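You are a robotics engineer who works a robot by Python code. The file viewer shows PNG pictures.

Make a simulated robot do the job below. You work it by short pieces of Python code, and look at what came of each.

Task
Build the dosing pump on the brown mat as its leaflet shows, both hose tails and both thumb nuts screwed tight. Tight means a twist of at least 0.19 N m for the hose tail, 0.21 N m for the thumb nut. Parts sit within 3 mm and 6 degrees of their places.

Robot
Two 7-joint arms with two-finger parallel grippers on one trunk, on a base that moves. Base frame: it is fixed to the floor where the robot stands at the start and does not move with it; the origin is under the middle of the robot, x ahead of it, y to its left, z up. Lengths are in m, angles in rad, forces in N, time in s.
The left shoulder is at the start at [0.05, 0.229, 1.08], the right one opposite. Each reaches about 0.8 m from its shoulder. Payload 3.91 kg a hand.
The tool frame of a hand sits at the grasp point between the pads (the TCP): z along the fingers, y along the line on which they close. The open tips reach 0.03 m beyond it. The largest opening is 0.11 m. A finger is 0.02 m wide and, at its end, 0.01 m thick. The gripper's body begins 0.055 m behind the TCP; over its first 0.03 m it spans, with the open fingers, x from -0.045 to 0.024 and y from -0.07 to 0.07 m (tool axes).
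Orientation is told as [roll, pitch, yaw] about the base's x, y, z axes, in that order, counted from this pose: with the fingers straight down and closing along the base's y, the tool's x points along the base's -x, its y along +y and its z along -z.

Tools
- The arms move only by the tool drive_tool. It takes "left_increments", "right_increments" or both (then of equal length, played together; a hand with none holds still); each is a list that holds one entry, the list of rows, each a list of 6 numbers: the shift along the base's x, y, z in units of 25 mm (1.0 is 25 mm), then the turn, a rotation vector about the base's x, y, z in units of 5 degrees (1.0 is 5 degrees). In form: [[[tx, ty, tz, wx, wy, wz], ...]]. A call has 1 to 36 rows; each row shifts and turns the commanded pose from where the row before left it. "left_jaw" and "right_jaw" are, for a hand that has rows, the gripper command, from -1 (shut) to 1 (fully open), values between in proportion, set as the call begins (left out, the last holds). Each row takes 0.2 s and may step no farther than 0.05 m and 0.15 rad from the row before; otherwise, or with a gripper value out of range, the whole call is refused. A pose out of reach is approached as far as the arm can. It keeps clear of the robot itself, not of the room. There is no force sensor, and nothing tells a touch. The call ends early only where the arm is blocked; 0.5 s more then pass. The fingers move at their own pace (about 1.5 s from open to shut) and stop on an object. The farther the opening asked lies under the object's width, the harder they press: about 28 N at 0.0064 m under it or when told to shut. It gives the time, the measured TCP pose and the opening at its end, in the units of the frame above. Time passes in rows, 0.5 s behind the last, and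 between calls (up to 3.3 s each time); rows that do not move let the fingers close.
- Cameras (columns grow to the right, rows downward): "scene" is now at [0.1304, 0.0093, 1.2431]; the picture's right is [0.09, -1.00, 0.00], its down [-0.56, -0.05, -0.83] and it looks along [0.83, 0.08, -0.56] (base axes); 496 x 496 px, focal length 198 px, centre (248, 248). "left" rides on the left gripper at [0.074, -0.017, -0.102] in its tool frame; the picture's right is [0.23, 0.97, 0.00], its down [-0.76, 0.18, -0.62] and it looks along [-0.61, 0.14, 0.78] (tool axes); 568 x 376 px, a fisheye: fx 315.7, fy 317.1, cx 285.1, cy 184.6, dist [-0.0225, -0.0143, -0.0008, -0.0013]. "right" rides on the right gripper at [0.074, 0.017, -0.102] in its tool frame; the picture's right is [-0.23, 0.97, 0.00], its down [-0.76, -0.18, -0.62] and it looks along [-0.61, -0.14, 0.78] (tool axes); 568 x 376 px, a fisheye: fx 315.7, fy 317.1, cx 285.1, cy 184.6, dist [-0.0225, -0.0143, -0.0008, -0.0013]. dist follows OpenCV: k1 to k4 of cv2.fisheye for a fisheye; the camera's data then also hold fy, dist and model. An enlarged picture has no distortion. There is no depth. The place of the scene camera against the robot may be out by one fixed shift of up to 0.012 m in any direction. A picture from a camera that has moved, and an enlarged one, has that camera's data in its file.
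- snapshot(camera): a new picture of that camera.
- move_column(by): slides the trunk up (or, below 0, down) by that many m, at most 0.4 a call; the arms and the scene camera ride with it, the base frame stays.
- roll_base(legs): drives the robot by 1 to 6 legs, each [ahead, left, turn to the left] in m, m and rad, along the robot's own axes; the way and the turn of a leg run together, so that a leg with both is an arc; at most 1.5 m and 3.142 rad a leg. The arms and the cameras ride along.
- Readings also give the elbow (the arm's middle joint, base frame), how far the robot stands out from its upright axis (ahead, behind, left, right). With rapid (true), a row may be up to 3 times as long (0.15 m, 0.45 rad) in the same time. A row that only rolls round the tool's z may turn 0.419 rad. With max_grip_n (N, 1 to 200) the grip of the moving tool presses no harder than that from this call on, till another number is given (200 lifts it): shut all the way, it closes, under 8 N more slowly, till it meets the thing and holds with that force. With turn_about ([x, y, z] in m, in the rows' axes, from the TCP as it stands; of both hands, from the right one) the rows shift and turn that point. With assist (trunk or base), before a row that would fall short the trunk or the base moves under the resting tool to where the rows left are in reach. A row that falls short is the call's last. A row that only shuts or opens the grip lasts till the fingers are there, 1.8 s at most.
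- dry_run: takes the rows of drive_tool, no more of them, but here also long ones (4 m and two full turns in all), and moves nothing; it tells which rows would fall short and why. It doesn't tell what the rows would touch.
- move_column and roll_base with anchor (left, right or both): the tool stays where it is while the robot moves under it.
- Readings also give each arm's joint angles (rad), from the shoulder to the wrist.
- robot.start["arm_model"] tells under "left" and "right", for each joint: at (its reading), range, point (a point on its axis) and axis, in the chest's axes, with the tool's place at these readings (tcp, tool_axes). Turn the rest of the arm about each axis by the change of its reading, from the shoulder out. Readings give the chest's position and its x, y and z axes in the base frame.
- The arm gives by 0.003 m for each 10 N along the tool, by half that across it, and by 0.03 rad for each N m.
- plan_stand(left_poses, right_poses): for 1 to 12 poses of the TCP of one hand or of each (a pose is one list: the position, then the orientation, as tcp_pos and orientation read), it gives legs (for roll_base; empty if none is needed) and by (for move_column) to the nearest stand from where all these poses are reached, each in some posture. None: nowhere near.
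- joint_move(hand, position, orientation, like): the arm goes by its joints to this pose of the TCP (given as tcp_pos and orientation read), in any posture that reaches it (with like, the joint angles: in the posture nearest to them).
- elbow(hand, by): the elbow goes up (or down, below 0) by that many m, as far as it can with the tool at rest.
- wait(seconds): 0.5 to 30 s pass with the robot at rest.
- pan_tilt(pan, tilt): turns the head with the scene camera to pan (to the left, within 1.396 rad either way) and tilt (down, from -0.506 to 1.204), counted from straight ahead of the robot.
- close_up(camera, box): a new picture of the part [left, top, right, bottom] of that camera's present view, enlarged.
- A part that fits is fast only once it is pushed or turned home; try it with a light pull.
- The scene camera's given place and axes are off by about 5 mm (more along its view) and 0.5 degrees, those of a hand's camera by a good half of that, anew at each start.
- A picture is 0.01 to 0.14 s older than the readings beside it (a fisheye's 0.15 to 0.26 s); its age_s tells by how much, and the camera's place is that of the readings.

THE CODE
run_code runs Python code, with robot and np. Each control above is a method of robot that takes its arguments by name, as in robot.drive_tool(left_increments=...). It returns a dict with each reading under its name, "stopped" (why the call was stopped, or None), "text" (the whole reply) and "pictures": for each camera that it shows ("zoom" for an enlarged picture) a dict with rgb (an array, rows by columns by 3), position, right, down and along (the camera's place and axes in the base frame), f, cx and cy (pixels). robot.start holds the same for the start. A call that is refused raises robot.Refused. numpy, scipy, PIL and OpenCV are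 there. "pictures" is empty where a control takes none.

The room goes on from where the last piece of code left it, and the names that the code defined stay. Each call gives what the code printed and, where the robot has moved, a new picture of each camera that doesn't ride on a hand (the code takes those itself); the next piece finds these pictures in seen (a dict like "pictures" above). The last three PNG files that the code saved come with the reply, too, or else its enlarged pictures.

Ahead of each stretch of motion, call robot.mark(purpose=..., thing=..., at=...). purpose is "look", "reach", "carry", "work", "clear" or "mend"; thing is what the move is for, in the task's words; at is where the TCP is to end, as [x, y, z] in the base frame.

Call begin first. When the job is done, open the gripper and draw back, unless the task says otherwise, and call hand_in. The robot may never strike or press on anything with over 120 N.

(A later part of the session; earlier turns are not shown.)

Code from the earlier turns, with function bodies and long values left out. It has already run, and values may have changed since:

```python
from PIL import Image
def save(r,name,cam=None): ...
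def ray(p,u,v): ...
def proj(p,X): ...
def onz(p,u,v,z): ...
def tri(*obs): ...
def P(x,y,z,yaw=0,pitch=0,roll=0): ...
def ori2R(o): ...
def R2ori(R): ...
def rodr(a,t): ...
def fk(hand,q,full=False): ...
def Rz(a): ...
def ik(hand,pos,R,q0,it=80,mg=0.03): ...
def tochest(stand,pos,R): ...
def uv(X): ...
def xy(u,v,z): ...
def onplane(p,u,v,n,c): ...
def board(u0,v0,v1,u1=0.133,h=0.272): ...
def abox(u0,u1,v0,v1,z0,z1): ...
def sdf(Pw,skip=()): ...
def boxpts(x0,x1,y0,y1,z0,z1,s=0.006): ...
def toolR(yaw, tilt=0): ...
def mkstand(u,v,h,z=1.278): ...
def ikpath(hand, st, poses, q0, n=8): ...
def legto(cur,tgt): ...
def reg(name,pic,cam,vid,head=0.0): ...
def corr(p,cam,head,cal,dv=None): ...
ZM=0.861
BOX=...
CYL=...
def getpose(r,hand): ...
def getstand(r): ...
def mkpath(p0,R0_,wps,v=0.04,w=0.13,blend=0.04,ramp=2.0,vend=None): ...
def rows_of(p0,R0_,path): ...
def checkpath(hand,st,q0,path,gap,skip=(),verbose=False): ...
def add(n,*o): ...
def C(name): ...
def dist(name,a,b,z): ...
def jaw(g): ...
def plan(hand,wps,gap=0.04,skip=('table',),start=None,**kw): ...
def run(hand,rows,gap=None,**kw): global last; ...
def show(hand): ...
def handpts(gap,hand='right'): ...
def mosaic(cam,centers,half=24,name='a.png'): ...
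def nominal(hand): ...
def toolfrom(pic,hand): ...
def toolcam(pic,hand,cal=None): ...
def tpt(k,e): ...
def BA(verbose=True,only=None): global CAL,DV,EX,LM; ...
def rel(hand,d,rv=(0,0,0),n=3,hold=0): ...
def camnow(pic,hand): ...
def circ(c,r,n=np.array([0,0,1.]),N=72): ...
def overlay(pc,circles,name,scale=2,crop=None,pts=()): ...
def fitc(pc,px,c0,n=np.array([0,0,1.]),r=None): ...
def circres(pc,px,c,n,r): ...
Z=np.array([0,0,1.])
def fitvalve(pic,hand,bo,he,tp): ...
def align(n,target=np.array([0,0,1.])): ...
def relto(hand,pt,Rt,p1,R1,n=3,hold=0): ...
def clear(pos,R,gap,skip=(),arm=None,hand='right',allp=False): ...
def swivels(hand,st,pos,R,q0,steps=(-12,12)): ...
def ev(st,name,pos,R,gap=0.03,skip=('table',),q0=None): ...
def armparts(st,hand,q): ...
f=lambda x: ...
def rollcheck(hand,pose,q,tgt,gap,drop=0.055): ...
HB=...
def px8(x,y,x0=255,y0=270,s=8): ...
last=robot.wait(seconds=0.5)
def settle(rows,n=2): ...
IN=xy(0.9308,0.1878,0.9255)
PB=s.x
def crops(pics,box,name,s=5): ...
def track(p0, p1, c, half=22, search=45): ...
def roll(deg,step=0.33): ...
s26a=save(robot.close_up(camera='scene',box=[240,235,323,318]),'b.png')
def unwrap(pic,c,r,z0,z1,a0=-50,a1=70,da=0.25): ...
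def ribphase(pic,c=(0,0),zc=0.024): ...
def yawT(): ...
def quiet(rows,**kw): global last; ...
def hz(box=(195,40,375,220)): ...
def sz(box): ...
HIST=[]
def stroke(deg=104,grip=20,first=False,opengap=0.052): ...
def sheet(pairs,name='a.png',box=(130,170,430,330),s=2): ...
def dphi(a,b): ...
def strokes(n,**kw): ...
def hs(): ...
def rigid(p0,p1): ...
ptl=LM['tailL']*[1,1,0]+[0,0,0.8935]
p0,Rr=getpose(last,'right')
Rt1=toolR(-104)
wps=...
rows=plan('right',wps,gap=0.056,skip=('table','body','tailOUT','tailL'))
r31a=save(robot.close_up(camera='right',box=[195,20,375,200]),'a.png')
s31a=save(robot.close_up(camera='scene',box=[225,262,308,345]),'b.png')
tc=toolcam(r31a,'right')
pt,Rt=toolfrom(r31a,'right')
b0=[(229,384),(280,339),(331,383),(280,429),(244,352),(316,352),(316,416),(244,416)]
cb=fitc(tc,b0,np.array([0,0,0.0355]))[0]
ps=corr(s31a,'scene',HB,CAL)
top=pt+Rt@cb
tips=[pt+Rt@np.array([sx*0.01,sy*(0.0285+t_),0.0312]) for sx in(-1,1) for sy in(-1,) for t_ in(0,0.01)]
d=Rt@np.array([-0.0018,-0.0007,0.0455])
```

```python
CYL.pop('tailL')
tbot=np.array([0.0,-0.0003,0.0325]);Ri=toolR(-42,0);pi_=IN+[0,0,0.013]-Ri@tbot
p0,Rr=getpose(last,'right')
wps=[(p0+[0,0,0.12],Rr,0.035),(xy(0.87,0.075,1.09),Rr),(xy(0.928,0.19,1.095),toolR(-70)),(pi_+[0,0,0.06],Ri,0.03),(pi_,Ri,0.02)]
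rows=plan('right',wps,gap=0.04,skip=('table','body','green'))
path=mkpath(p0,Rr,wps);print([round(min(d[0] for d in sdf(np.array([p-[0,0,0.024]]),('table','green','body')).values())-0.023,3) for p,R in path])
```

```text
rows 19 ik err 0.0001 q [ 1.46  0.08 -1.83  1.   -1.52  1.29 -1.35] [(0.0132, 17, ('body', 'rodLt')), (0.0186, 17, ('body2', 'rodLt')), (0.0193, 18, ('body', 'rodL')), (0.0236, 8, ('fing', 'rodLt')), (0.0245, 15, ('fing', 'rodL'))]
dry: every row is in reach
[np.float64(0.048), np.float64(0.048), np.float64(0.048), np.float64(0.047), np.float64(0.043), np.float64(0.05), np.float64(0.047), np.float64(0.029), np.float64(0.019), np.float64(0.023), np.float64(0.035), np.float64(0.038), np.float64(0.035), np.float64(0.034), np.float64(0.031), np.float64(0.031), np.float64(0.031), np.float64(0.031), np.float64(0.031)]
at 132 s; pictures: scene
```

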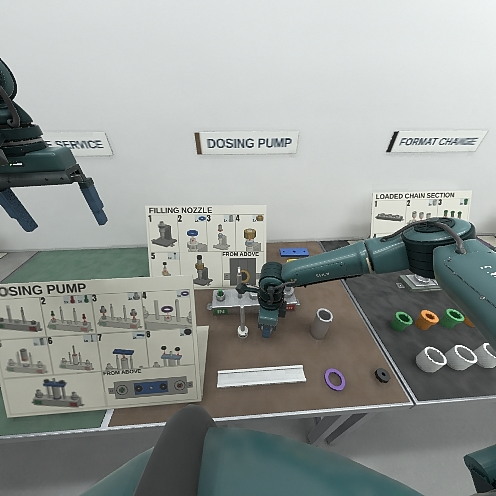

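```python
robot.mark(purpose='carry',thing='second hose tail to the IN port',at=[float(a) for a in pi_-[0,0,0.018]])
run('right',settle(rows))
r33a=save(robot.close_up(camera='right',box=[195,40,375,220]),'a.png')
SB=[180,240,263,323];s33a=save(robot.close_up(camera='scene',box=SB),'b.png')
```

```text
t 136.1 stopped None uvz [0.9301 0.1889 0.97  ] rpy(table) [  0.1   0.  -42. ] gap 0.0407 q [1.452, 0.082, -1.815, 1.002, -1.536, 1.292, -1.34] elbow [ 0.7691 -0.0565  1.2425] chestz 1.2834
at 136 s; pictures: scene, a.png, b.png
```

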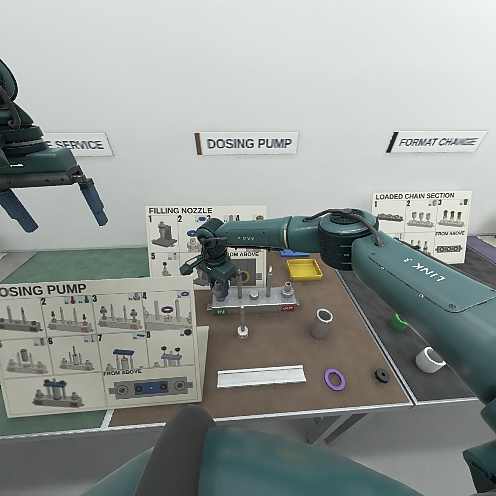

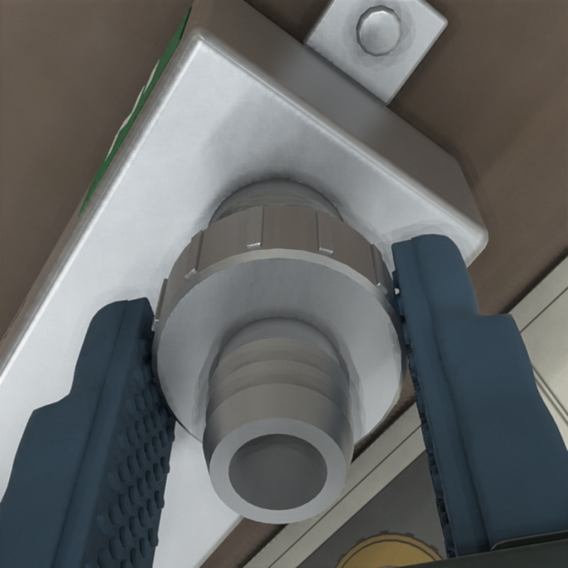

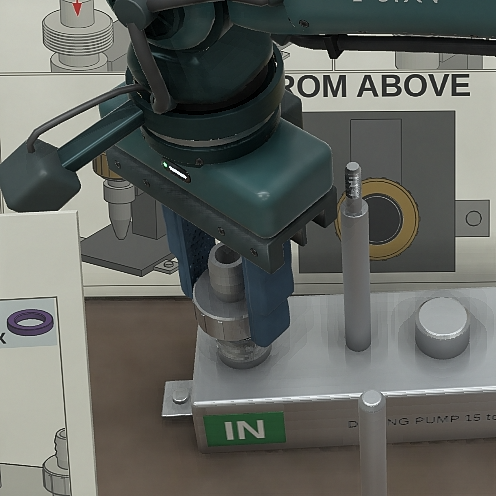

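```python
tc=toolcam(r33a,'right');pt,Rt=toolfrom(r33a,'right');print(uv(pt))
arc=[(210,225),(222,203),(245,186),(275,180),(305,186),(328,202),(342,222)]
for z in (0.062,0.064,0.066): print(fitc(tc,arc,np.array([0,0,z]),r=PB[1]))
ps=corr(s33a,'scene',HB,CAL);tb=pt+Rt@tbot;pb=pt+Rt@fitc(tc,arc,np.array([0,0,0.0648]),r=PB[1])[0]
overlay(ps,[(pb,PB[1]),(tb,0.0205),(tb+Z*0.0433,0.0095)],'b.png',scale=7,crop=(180,230,300,380))
```

```text
[0.9307 0.1896 0.9693]
(array([-0.0012, -0.0013,  0.062 ]), np.float64(0.014631617401959628), 0.00034100021674427286)
(array([-0.0019, -0.0015,  0.064 ]), np.float64(0.014631617401959628), 0.0002599535312875663)
(array([-0.0026, -0.0017,  0.066 ]), np.float64(0.014631617401959628), 0.00017617288163532946)
at 136 s; pictures: b.png
```

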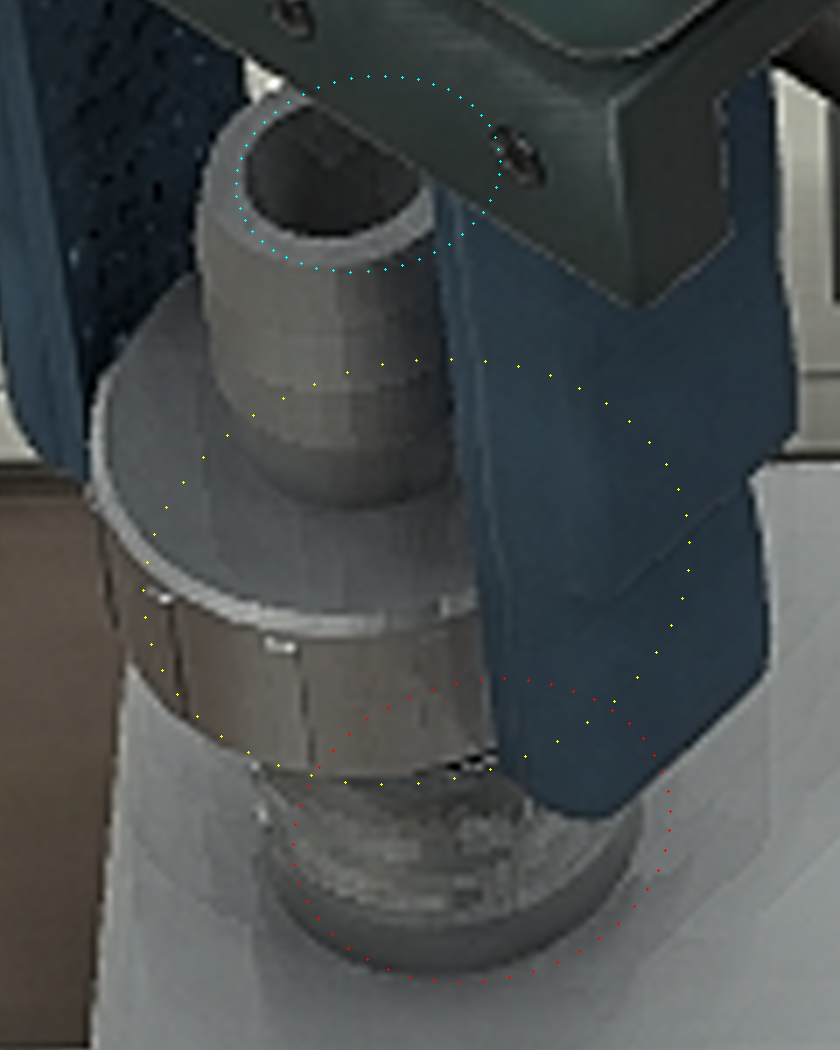

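```python
d=Rt@np.array([-0.0022,-0.0012,0.0]);d[2]=-0.005
run('right',rel('right',d,n=2)+rel('right',[0,0,-0.0145],n=4,hold=2))
r34a=save(robot.close_up(camera='right',box=[195,40,375,220]),'a.png')
s34a=save(robot.close_up(camera='scene',box=SB),'b.png')
t0_=tb+Z*0.0433;print('expected if free',proj(ps,t0_+d+[0,0,-0.0145])-proj(ps,t0_))
print(track(s33a,s34a,(222,262),13),track(s33a,s34a,(245,428),25,8),'hand',track(r33a,r34a,(278,471),60,15))
crops([s33a,s34a],(180,230,300,385),'c.png')
```

```text
t 137.8 stopped None uvz [0.9314 0.1863 0.9529] rpy(table) [  0.1  -0.1 -42. ] gap 0.0407 q [1.421, 0.072, -1.824, 0.965, -1.546, 1.271, -1.361] elbow [ 0.7703 -0.0523  1.2305] chestz 1.2835
expected if free [ 7.9152 24.4827]
(array([ 8.0896, 20.8831], dtype=float32), 0.961) (array([-0.0238, -0.0325], dtype=float32), 0.995) hand (array([0.7847, 0.001 ], dtype=float32), 0.808)
at 138 s; pictures: scene, a.png, b.png, c.png
```

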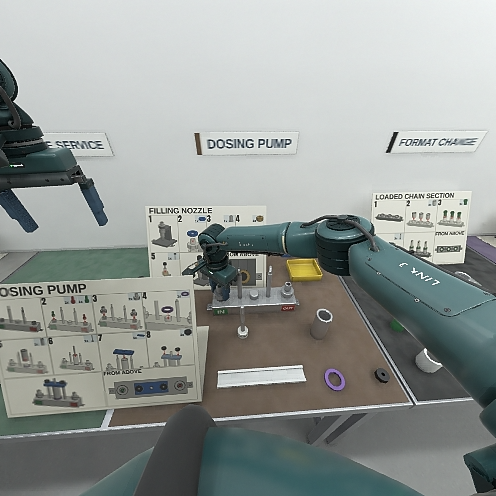

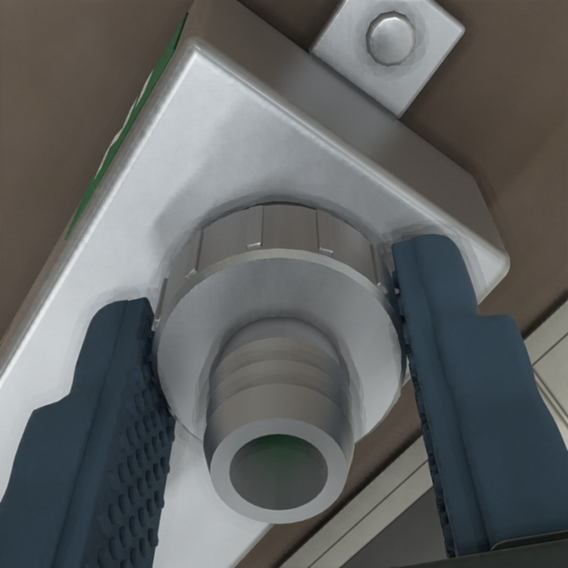

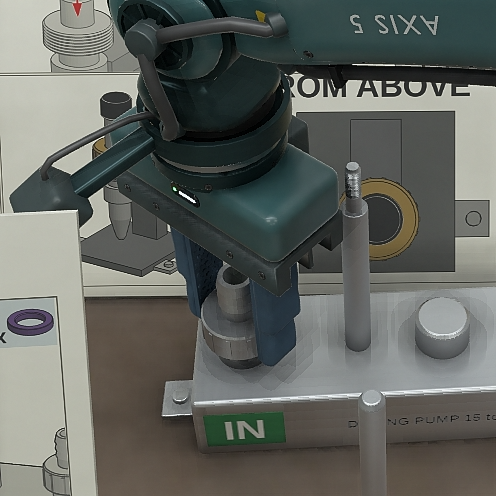

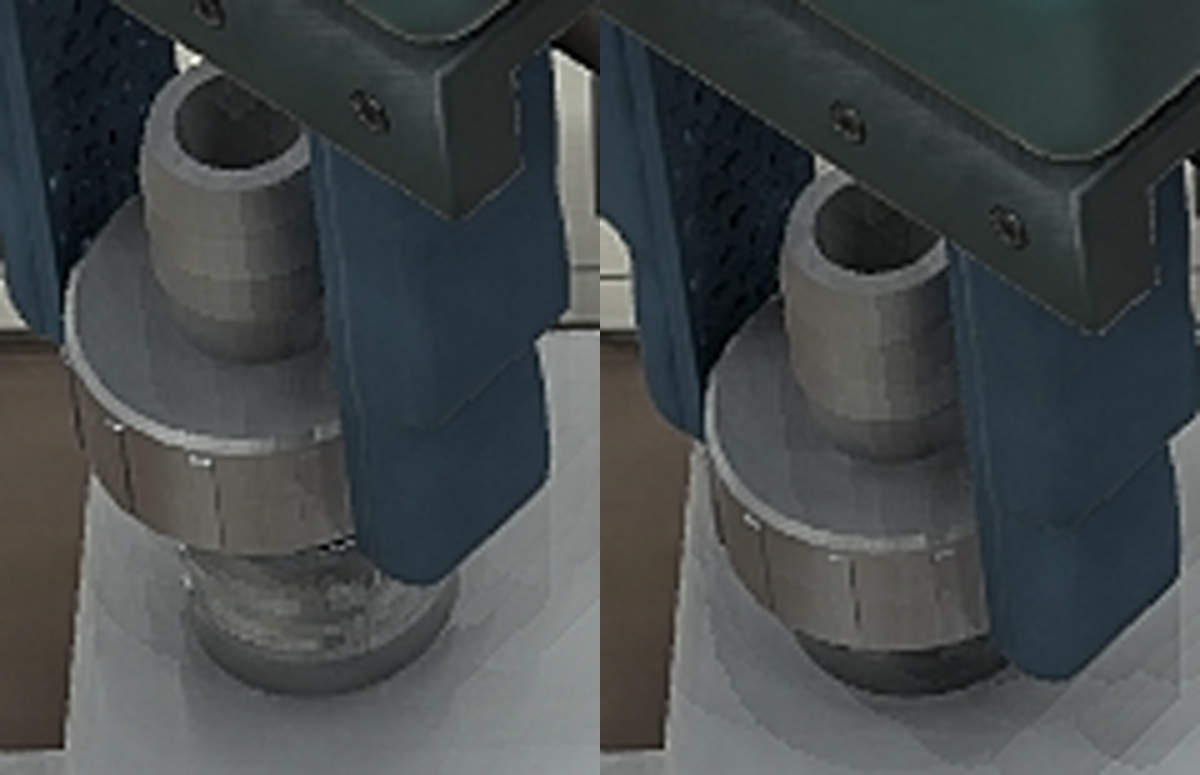

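```python
robot.mark(purpose='work',thing='hose tail on the IN port',at=[float(a) for a in getpose(last,'right')[0]])
a=hz();quiet(roll(-100,0.3)+[[0.]*6]);b=hz();print(yawT(),ribphase(a),ribphase(b),uv(getpose(last,'right')[0]))
s35a=sz(SB)
quiet([[0.]*6]+roll(104,0.38)+[[0.]*6],right_jaw=jaw(0.052));o1=hz();s36a=sz(SB)
print(yawT(),uv(getpose(last,'right')[0]),track(s34a,s36a,(230,283),12,15),track(s34a,s36a,(245,428),25,15))
save({'z':o1},'a.png');save({'z':s35a},'b.png');save({'z':s36a},'c.png');
```

```text
-142.11375782450796 (2.1, 0.55) (2.5, 0.57) [0.9302 0.1871 0.9534]
-37.89273489021123 [0.9322 0.1868 0.9514] (array([-0.3762, -4.3726], dtype=float32), 0.927) (array([-0.4225, -4.1065], dtype=float32), 0.946)
at 142 s; pictures: scene, a.png, b.png, c.png
```

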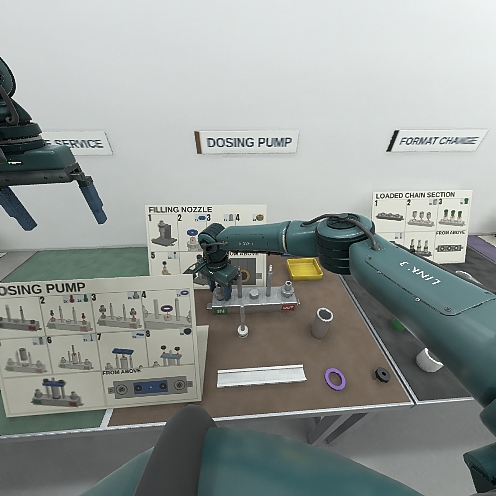

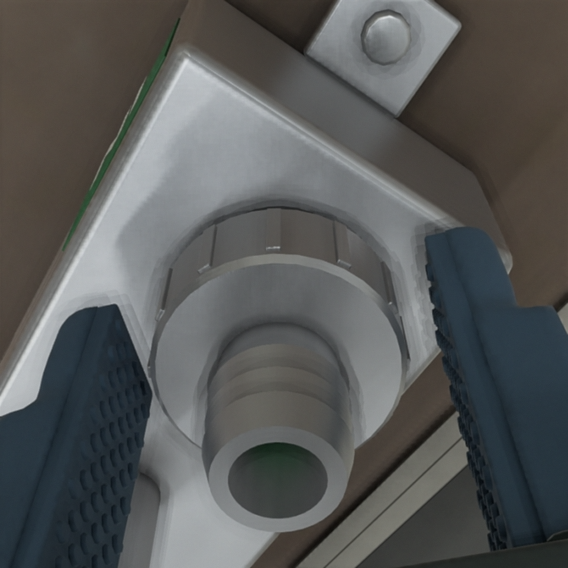

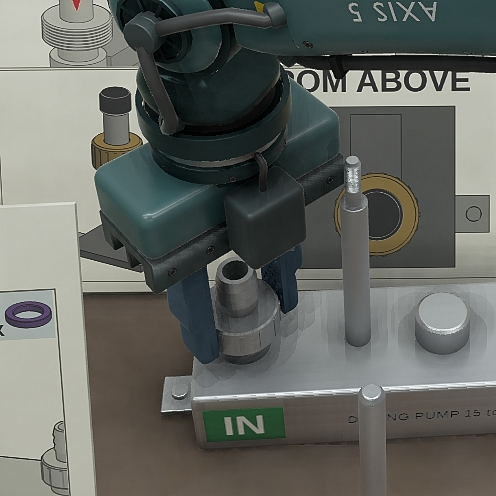

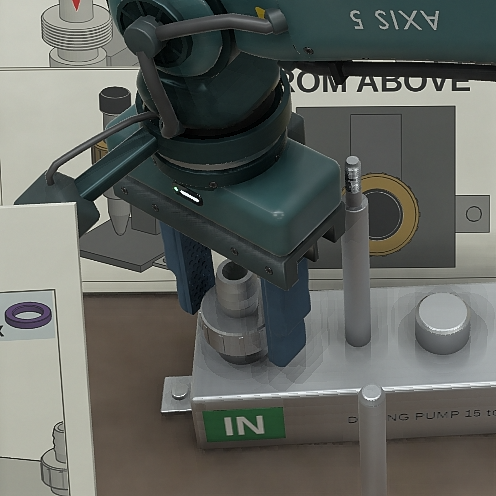

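```python
a,b=stroke(first=True,grip=200);strokes(3,grip=200)
s37a=sz(SB);print(track(s35a,s37a,(234,272),14,15),track(s35a,s37a,(245,424),25,15))
crops([s35a,s37a],(180,230,300,385),'c.png')
```

```text
t 144.3 yaw -37.8 -> -142.3 gap 0.0399 0.0394 ribs (-12.8, 0.55) (14.8, 0.46) [0.9306 0.1868 0.9505]
t 149.3 yaw -38.2 -> -142.3 gap 0.0407 0.0407 ribs (-0.8, 0.54) (-0.4, 0.55) [0.9308 0.1858 0.9504]
t 154.0 yaw -37.9 -> -142.1 gap 0.0395 0.0395 ribs (14.7, 0.55) (12.9, 0.49) [0.9309 0.1863 0.951 ]
t 158.7 yaw -38.2 -> -142.3 gap 0.0409 0.0409 ribs (-1.9, 0.56) (-1.4, 0.54) [0.9306 0.1861 0.9508]
(array([0.5826, 5.8509], dtype=float32), 0.952) (array([0.1687, 2.3003], dtype=float32), 0.957)
at 159 s; pictures: scene, a.png, c.png
```

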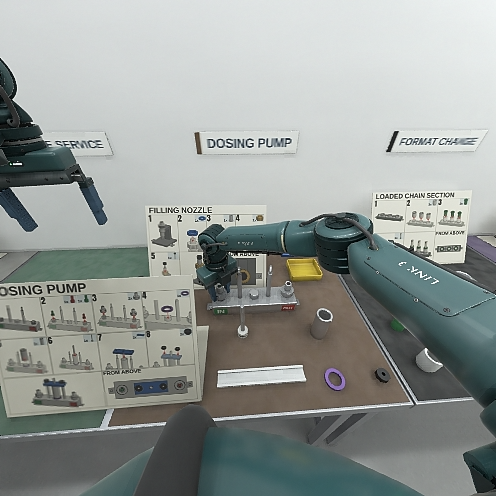

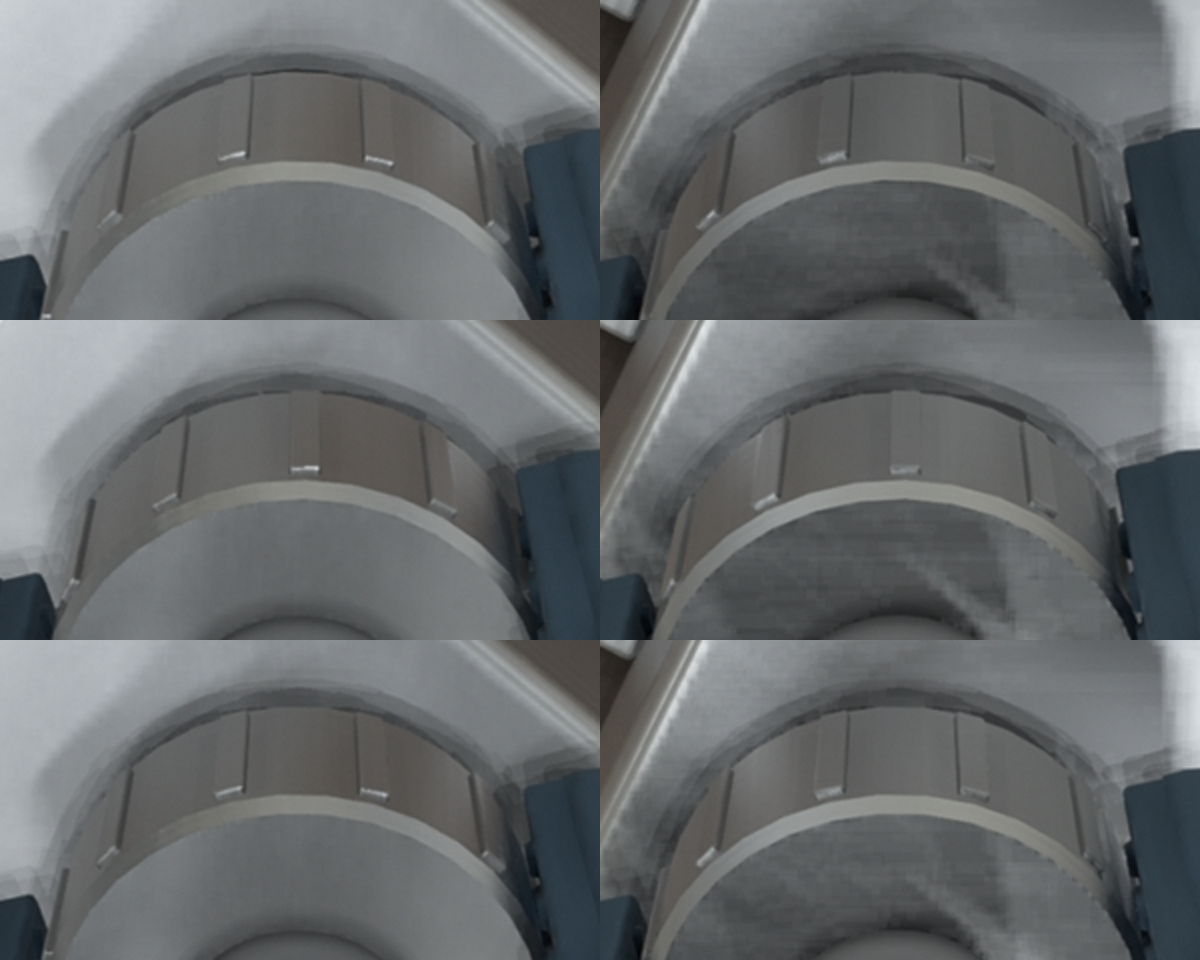

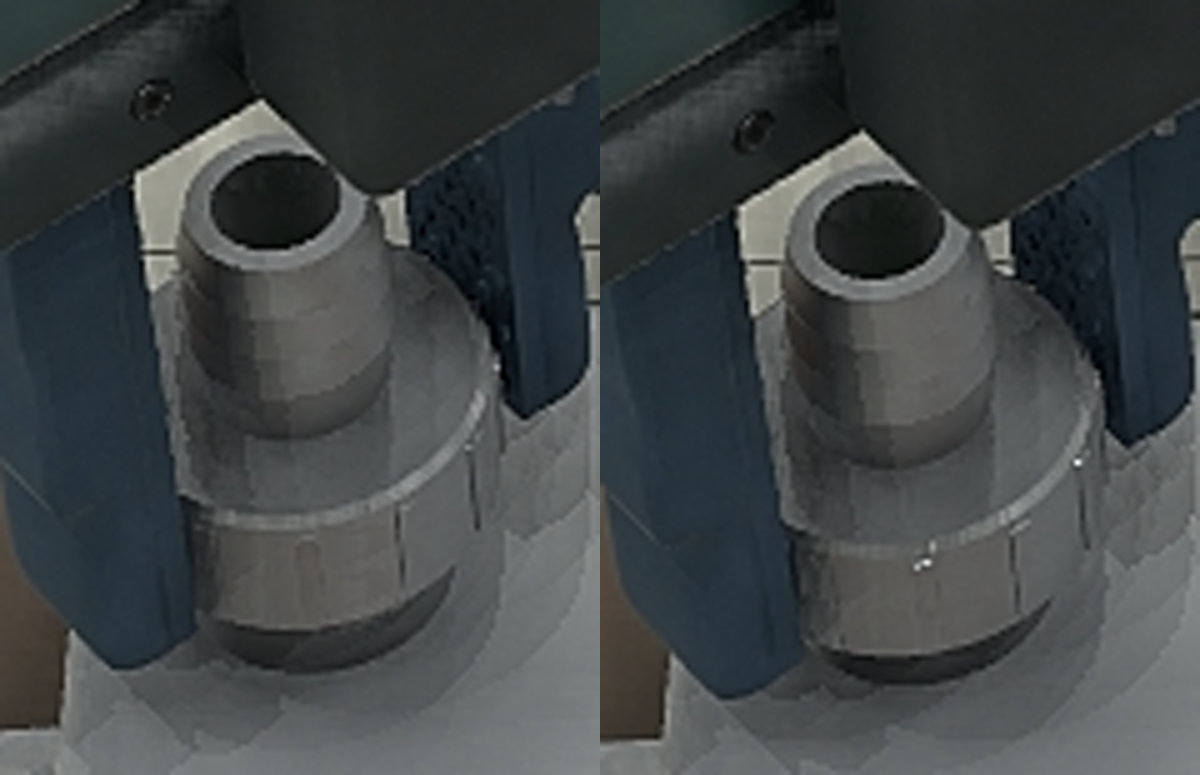

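```python
def strokes(n,thr=3.0,**kw):
    k0=len(HIST)
    for i in range(n):
        a,b=stroke(**kw)
        if last['stopped'] or abs(dphi(a,b))>thr: print('slip',dphi(a,b));break
    sheet(HIST[k0:][-4:])
quiet([[0.]*6]+roll(104,0.38)+rel('right',[0,0,-0.003],n=1),right_jaw=jaw(0.052))
a,b=stroke(first=True,grip=200);strokes(5,grip=200)
s38a=sz(SB);print(track(s35a,s38a,(234,272),14,20),track(s35a,s38a,(245,424),25,15))
crops([s35a,s38a],(180,230,300,385),'c.png')
```

```text
t 164.2 yaw -37.9 -> -142.4 gap 0.0393 0.0396 ribs (13.5, 0.52) (11.8, 0.53) [0.9304 0.1863 0.948 ]
t 169.4 yaw -38.3 -> -142.2 gap 0.0407 0.0407 ribs (-2.4, 0.58) (-1.6, 0.52) [0.9307 0.1877 0.948 ]
t 174.7 yaw -38.0 -> -142.3 gap 0.0394 0.0394 ribs (13.7, 0.5) (11.0, 0.52) [0.9306 0.1876 0.9472]
t 180.4 yaw -38.2 -> -142.1 gap 0.0406 0.0406 ribs (-4.3, 0.6) (-3.5, 0.47) [0.9308 0.1867 0.9487]
t 185.3 yaw -38.2 -> -142.4 gap 0.0399 0.0397 ribs (10.8, 0.51) (9.6, 0.54) [0.9309 0.1865 0.9475]
t 190.4 yaw -38.2 -> -142.2 gap 0.0406 0.0404 ribs (-5.5, 0.59) (-1.1, 0.5) [0.9313 0.1879 0.9482]
slip 4.399999999999999
(array([ 1.5047, 11.1041], dtype=float32), 0.946) (array([0.7754, 3.7397], dtype=float32), 0.956)
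at 190 s; pictures: scene, a.png, c.png
```

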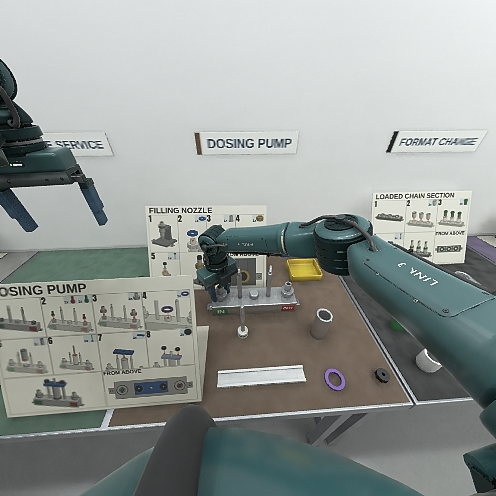

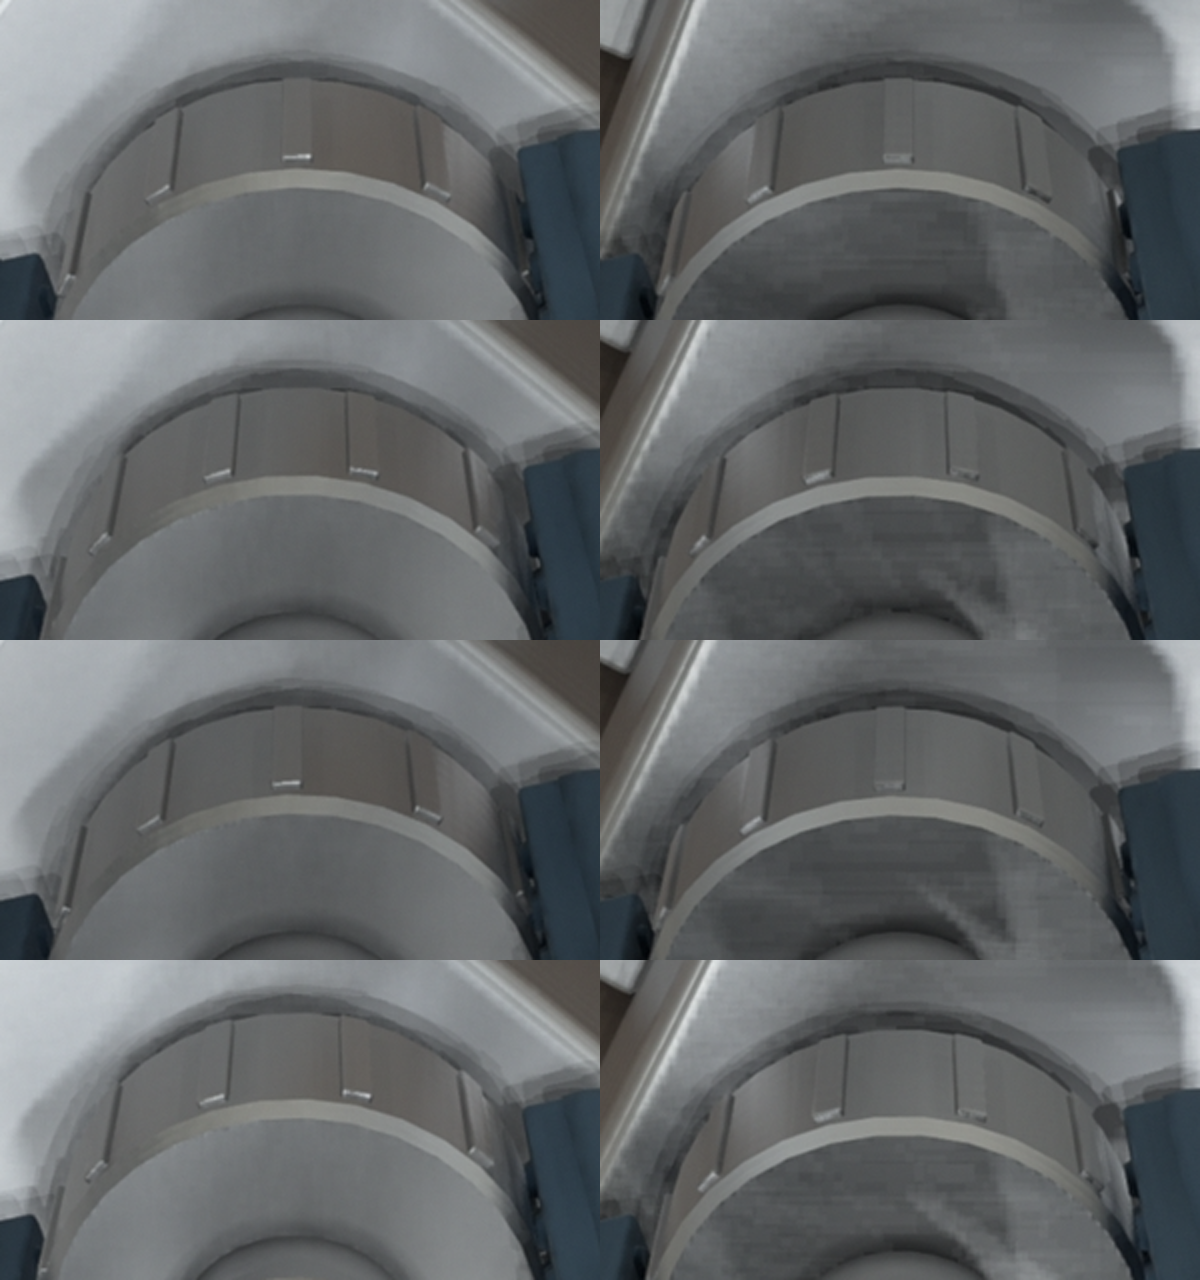

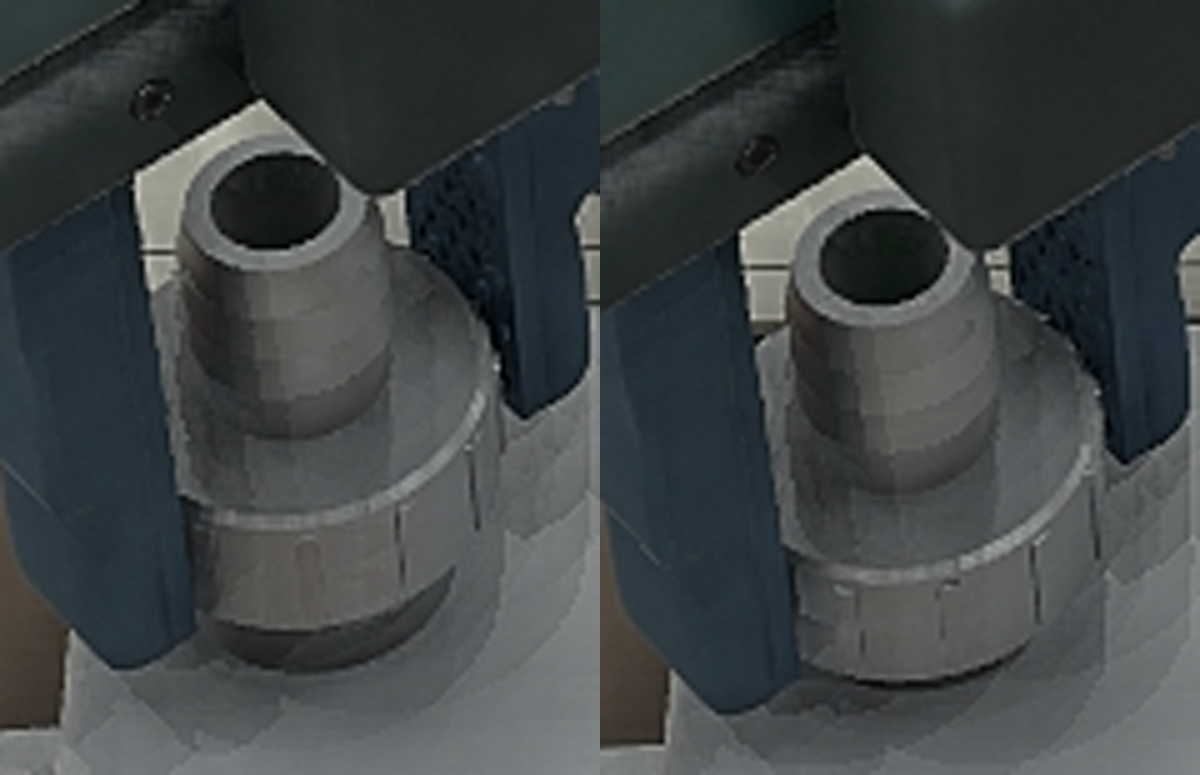

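```python
quiet([[0.]*6]+roll(44,0.38),right_jaw=jaw(0.052))
quiet([[0.]*6],right_jaw=-1.0);a=hz();y0=yawT();print('closed',y0,ribphase(a),last['right_finger_gap'])
quiet(roll(-16,0.12)+[[0.]*6]);b=hz();y1=yawT();print('turned',y1,ribphase(b),last['right_finger_gap'])
sheet([(a,b)])
```

```text
closed -98.05330337894763 (6.1, 0.56) 0.0404
turned -113.86693852455839 (-7.4, 0.51) 0.04
at 194 s; pictures: scene, a.png
```

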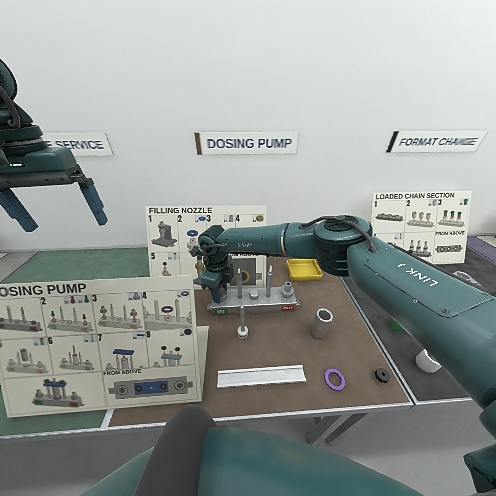

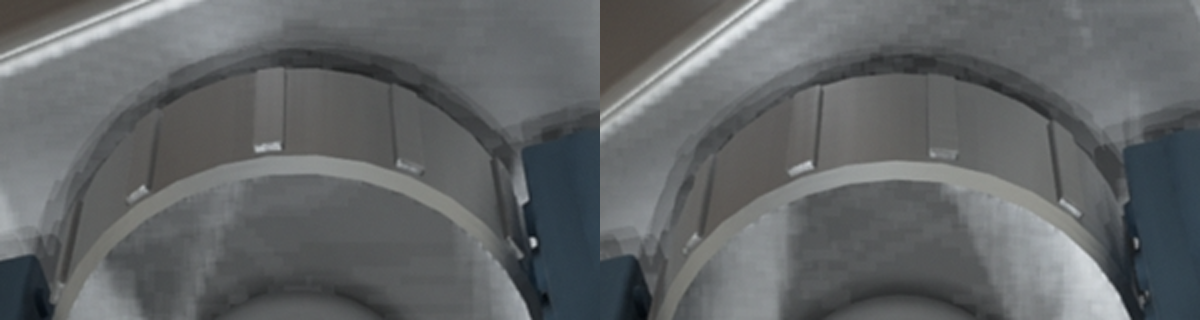

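```python
robot.mark(purpose='clear',thing='hose tail on the IN port',at=[float(a) for a in IN+[0,0,0.16]])
quiet([[0.]*6]*2,right_jaw=jaw(0.056));o1=hz();print(yawT(),ribphase(o1));save({'z':o1},'a.png')
CYL.pop('green');CYL['tailIN']=(0.9308,0.1868,0.9,0.933,0.0215);CYL['barbIN']=(0.9308,0.1868,0.9,0.96,0.0105)
for k,v_ in(('rodL',0.1255),('rodLt',0.1255),('rodR',0.0333),('rodRt',0.0333)): CYL[k]=(0.9318,v_)+CYL[k][2:]
BOX['channel']=abox(0.69,0.732,-0.032,0.19,ZM,ZM+0.011)
Rn=toolR(-90);pn=LM['ring']*[1,1,0]+[0,0,ZM+0.0335]
p0,Rr=getpose(last,'right')
wps=[(p0+xy(0,0.003,0.06),toolR(-105),0.025),(xy(0.925,0.185,1.085),Rn),(xy(0.84,0.06,1.085),Rn),(xy(0.71,-0.09,1.02),Rn),(pn+[0,0,0.04],Rn,0.03)]
rows=plan('right',wps,gap=0.066,skip=('table','body','tailIN'))
```

```text
-113.98153008358454 (-14.3, 0.36)
rows 19 ik err 0.0002 q [ 1.45  1.25 -2.11  2.34 -2.09  1.14 -0.22] [(0.0061, 0, ('body2', 'rodL')), (0.0079, 0, ('body2', 'rodLt')), (0.016, 6, ('fing', 'rodLt')), (0.0218, 0, ('fing', 'barbIN')), (0.0262, 0, ('body', 'rodL'))]
dry: every row is in reach
at 195 s; pictures: scene, a.png
```

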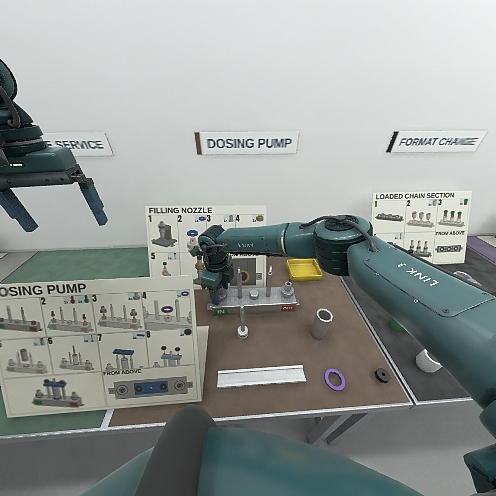

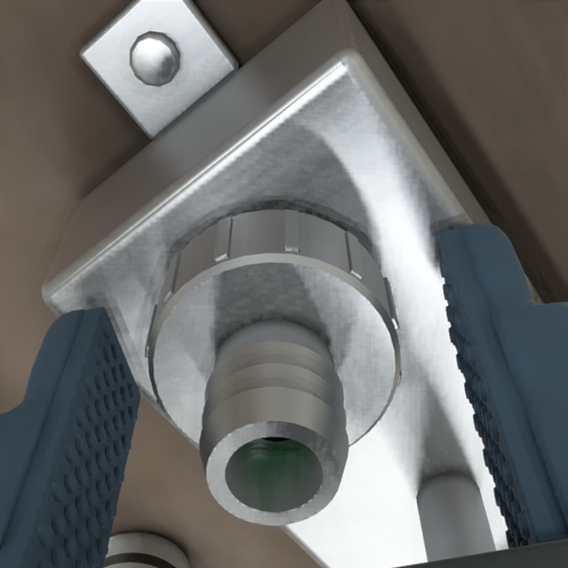

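```python
Image.fromarray(np.concatenate([b['rgb'],o1['rgb']],1)).save('a.png')
pts={'corner1':(345,62),'screw':(155,60),'tab':(85,58),'corner2':(52,297),'tabcorner':(150,133),'rodfoot':(445,480),'barb':(274,472),'rib1':(224,255),'rib2':(292,247)}
for k,c_ in pts.items(): print(k,track(o1,b,c_,22 if k!='barb' else 70,15))
```

```text
corner1 (array([12.2355, -1.9283], dtype=float32), 0.995)
screw (array([ 9.6391, -6.5017], dtype=float32), 0.986)
tab (array([ 9.2388, -7.5653], dtype=float32), 0.996)
corner2 (array([ 3.4414, -4.6758], dtype=float32), 0.813)
tabcorner (array([ 8.2327, -6.2828], dtype=float32), 0.995)
rodfoot (array([-2.8743,  5.7011], dtype=float32), 0.197)
barb (array([ 5.8148, -1.7901], dtype=float32), 0.983)
rib1 (array([ 9.4279, -3.6056], dtype=float32), 0.966)
rib2 (array([ 9.644, -2.169], dtype=float32), 0.972)
at 195 s; pictures: a.png
```

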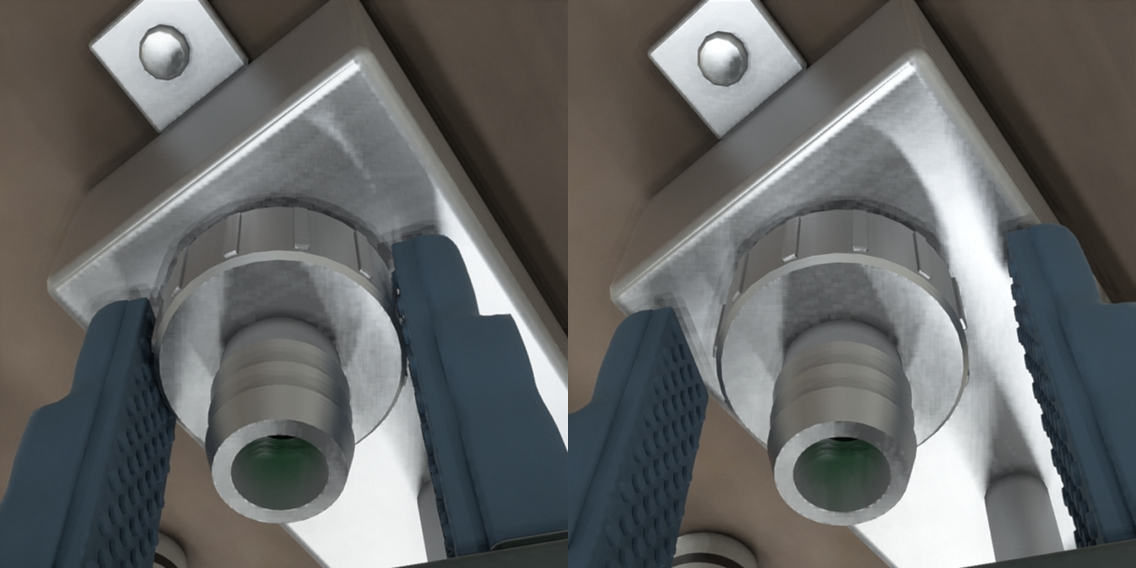

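```python
crops([s35a],(190,130,350,290),'a.png',s=6);crops([s26a],(300,160,440,300),'b.png',s=6);crops([s31a],(190,150,390,360),'c.png',s=5)
```

```text
at 195 s; pictures: a.png, b.png, c.png
```

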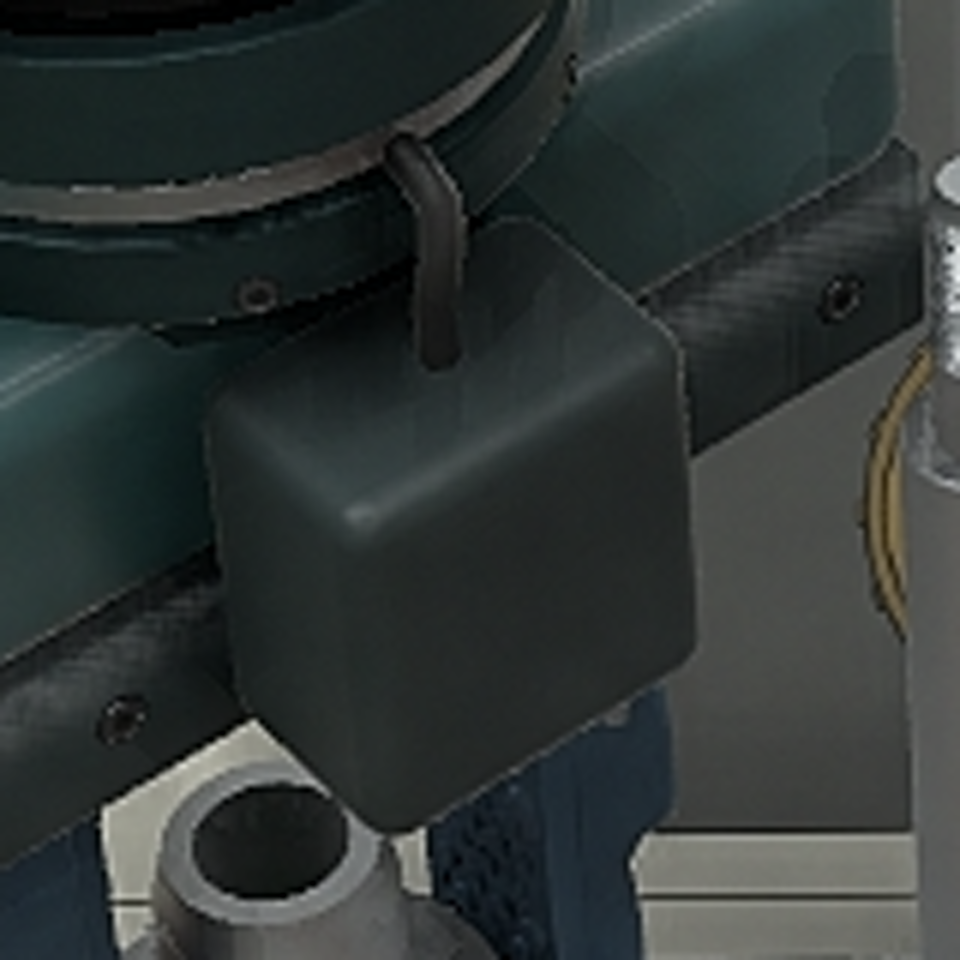

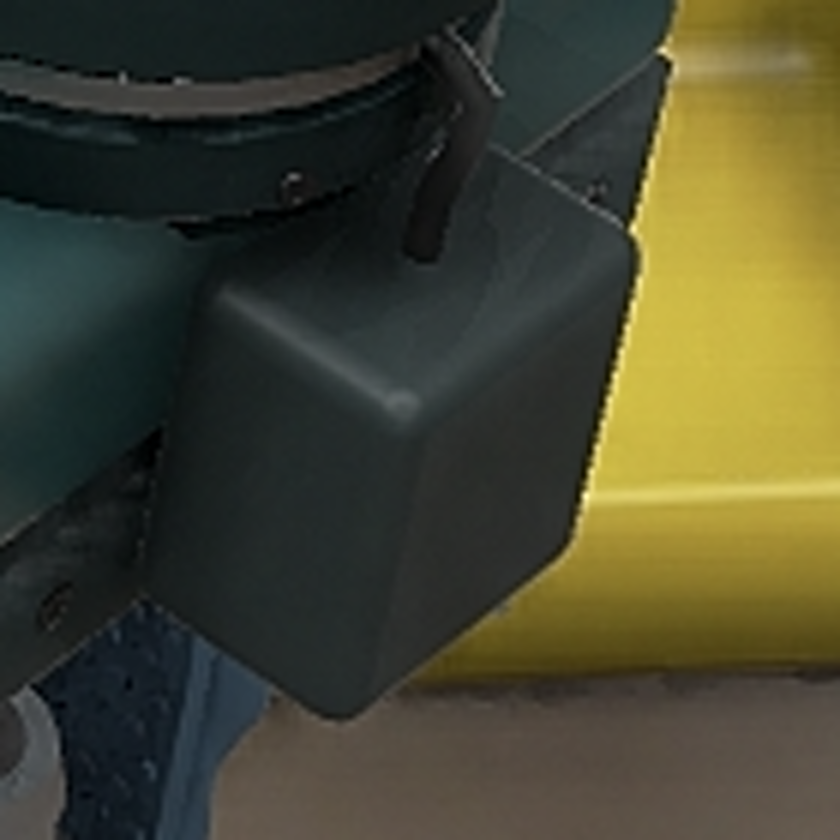

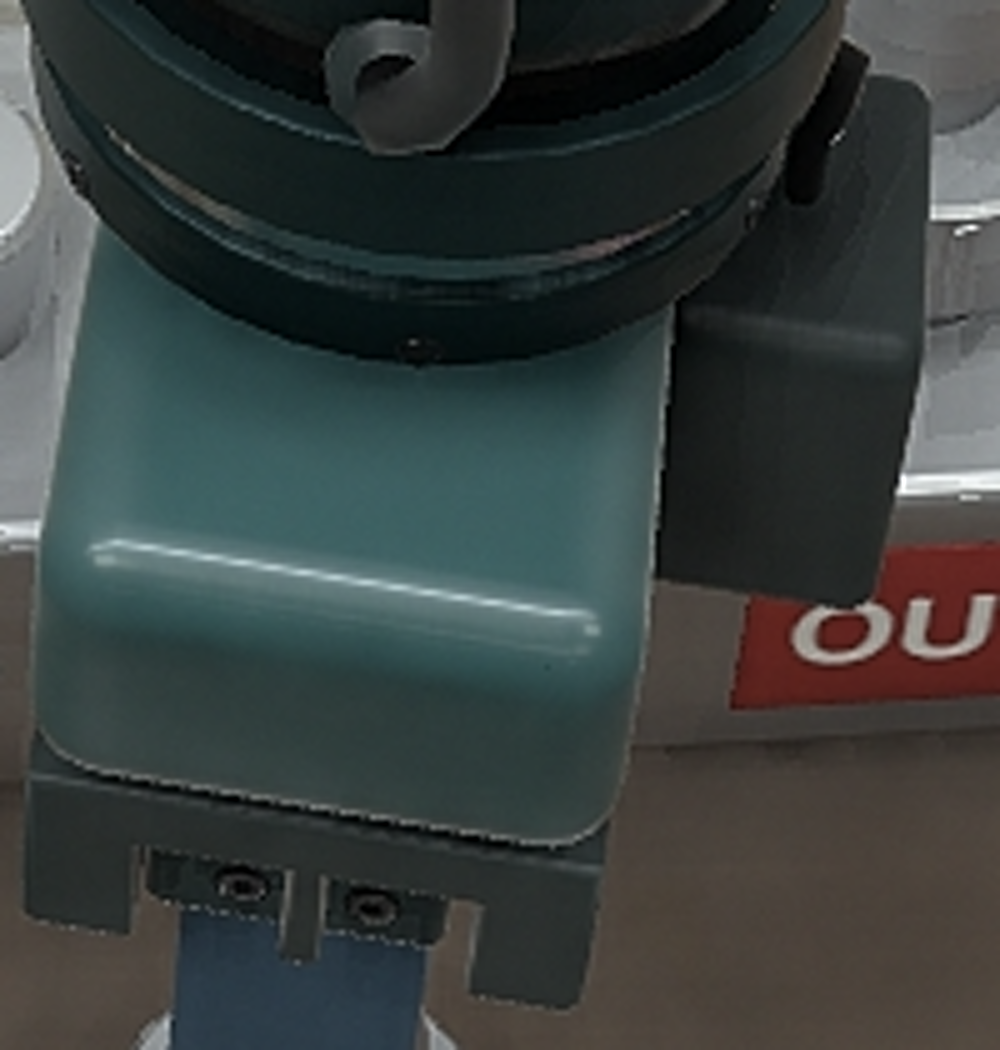

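```python
ps=corr(s35a,'scene',HB,CAL);pt=xy(0.9305,0.1868,0.953);Rt=toolR(-142.1)
f6=lambda x,y:(190+x/6,130+y/6)
for n,px,xp in [('screw a',(122,718),-0.024),('screw b',(840,298),-0.024),('box TL',(360,535),-0.045),('box TR',(685,345),-0.045),('box BR',(700,660),-0.045),('box BL',(385,842),-0.045),('box BL in',(240,705),-0.024),('rail end',(925,315),-0.024)]:
    print(n,Rt.T@(onplane(ps,*f6(*px),Rt[:,0],pt@Rt[:,0]+xp)-pt))
BODY2=boxpts(-0.045,-0.024,-0.016,0.016,-0.095,-0.055,0.004);BODY=boxpts(-0.024,0.024,-0.056,0.056,-0.11,-0.054,0.004)
SP=xy(0.9316,0.0794,0.906)
for e in (0,0.003,0.005):
  for yaw in (-90,-105,-115,-120,-125,-130):
    R=toolR(yaw);pos=SP+[0,0,0.0325]+R[:,0]*e
    print(e,yaw,clear(pos,R,0.058,('table','body'))[:3])
```

```text
screw a [-0.024  -0.0276 -0.0655]
screw b [-0.024   0.0429 -0.0655]
box TL [-0.045  -0.0174 -0.0948]
box TR [-0.045   0.0126 -0.0949]
box BR [-0.045   0.012  -0.0611]
box BL [-0.045  -0.0182 -0.0622]
box BL in [-0.024  -0.0173 -0.0597]
rail end [-0.024   0.0516 -0.0581]
0 -90 [(-0.0059, 'body2', 'rodR'), (-0.0034, 'body2', 'rodRt'), (0.0076, 'collar', 'rodLt')]
0 -105 [(-0.0065, 'body2', 'rodR'), (-0.004, 'body2', 'rodRt'), (0.0076, 'collar', 'rodLt')]
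0 -115 [(-0.0032, 'body2', 'rodR'), (-0.0007, 'body2', 'rodRt'), (0.0076, 'collar', 'rodRt')]
0 -120 [(0.0003, 'body2', 'rodR'), (0.0028, 'body2', 'rodRt'), (0.0077, 'collar', 'rodLt')]
0 -125 [(0.0037, 'body2', 'rodR'), (0.0062, 'body2', 'rodRt'), (0.0067, 'body', 'rodR')]
0 -130 [(0.0043, 'body', 'rodR'), (0.0045, 'body', 'rodL'), (0.0068, 'body', 'rodRt')]
0.003 -90 [(-0.0029, 'body2', 'rodR'), (-0.0004, 'body2', 'rodRt'), (0.0075, 'collar', 'rodLt')]
0.003 -105 [(-0.0045, 'body2', 'rodR'), (-0.002, 'body2', 'rodRt'), (0.0075, 'collar', 'rodLt')]
0.003 -115 [(-0.0033, 'body2', 'rodR'), (-0.0008, 'body2', 'rodRt'), (0.0076, 'collar', 'rodLt')]
0.003 -120 [(0.0005, 'body2', 'rodR'), (0.003, 'body2', 'rodRt'), (0.0061, 'body', 'rodL')]
0.003 -125 [(0.0036, 'body2', 'rodR'), (0.004, 'body', 'rodL'), (0.0061, 'body2', 'rodRt')]
0.003 -130 [(0.0016, 'body', 'rodL'), (0.0041, 'body', 'rodLt'), (0.0069, 'body2', 'rodR')]
0.005 -90 [(-0.0009, 'body2', 'rodR'), (0.0016, 'body2', 'rodRt'), (0.0075, 'collar', 'rodLt')]
0.005 -105 [(-0.0025, 'body2', 'rodR'), (-0.0, 'body2', 'rodRt'), (0.0075, 'collar', 'rodLt')]
0.005 -115 [(-0.003, 'body2', 'rodR'), (-0.0005, 'body2', 'rodRt'), (0.0059, 'body', 'rodL')]
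0.005 -120 [(0.0002, 'body2', 'rodR'), (0.0027, 'body2', 'rodRt'), (0.0041, 'body', 'rodL')]
0.005 -125 [(0.002, 'body', 'rodL'), (0.0038, 'body2', 'rodR'), (0.0045, 'body', 'rodLt')]
0.005 -130 [(-0.0004, 'body', 'rodL'), (0.0021, 'body', 'rodLt'), (0.0068, 'body2', 'rodR')]
at 195 s; pictures: none, as the robot has not moved
```

```python
BODY2=boxpts(-0.045,-0.024,-0.015,0.015,-0.095,-0.055,0.004)
Rn=toolR(-127);pn=LM['ring']*[1,1,0]+[0,0,0.893]
p0,Rr=getpose(last,'right')
wps=[(p0+xy(0,0.004,0.06),Rr,0.025),(xy(0.928,0.192,1.092),Rr),(xy(0.84,0.06,1.09),Rn),(xy(0.71,-0.09,1.0),Rn),(pn+[0,0,0.035],Rn,0.03)]
rows=plan('right',wps,gap=0.066,skip=('table','body','tailIN'))
robot.mark(purpose='reach',thing='purple ring',at=[float(a) for a in pn])
run('right',settle(rows),gap=0.066)
r40a=save(robot.close_up(camera='right',box=[195,20,375,200]),'a.png')
s40a=save(robot.close_up(camera='scene',box=[295,325,378,408]),'b.png')
```

```text
rows 19 ik err 0.0002 q [ 1.45  1.23 -2.14  2.33 -2.11  1.12  0.44] [(0.0091, 0, ('body2', 'rodL')), (0.0115, 0, ('body2', 'rodLt')), (0.0219, 0, ('fing', 'barbIN')), (0.0225, 6, ('fing', 'rodLt')), (0.0259, 0, ('body', 'rodL'))]
dry: every row is in reach
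t 199.6 stopped None uvz [ 0.6921 -0.1011  0.9286] rpy(table) [  -0.2   -0.5 -127.1] gap 0.0663 q [1.456, 1.227, -2.143, 2.321, -2.096, 1.126, 0.443] elbow [ 0.6204 -0.3567  1.2563] chestz 1.282
at 200 s; pictures: scene, a.png, b.png
```

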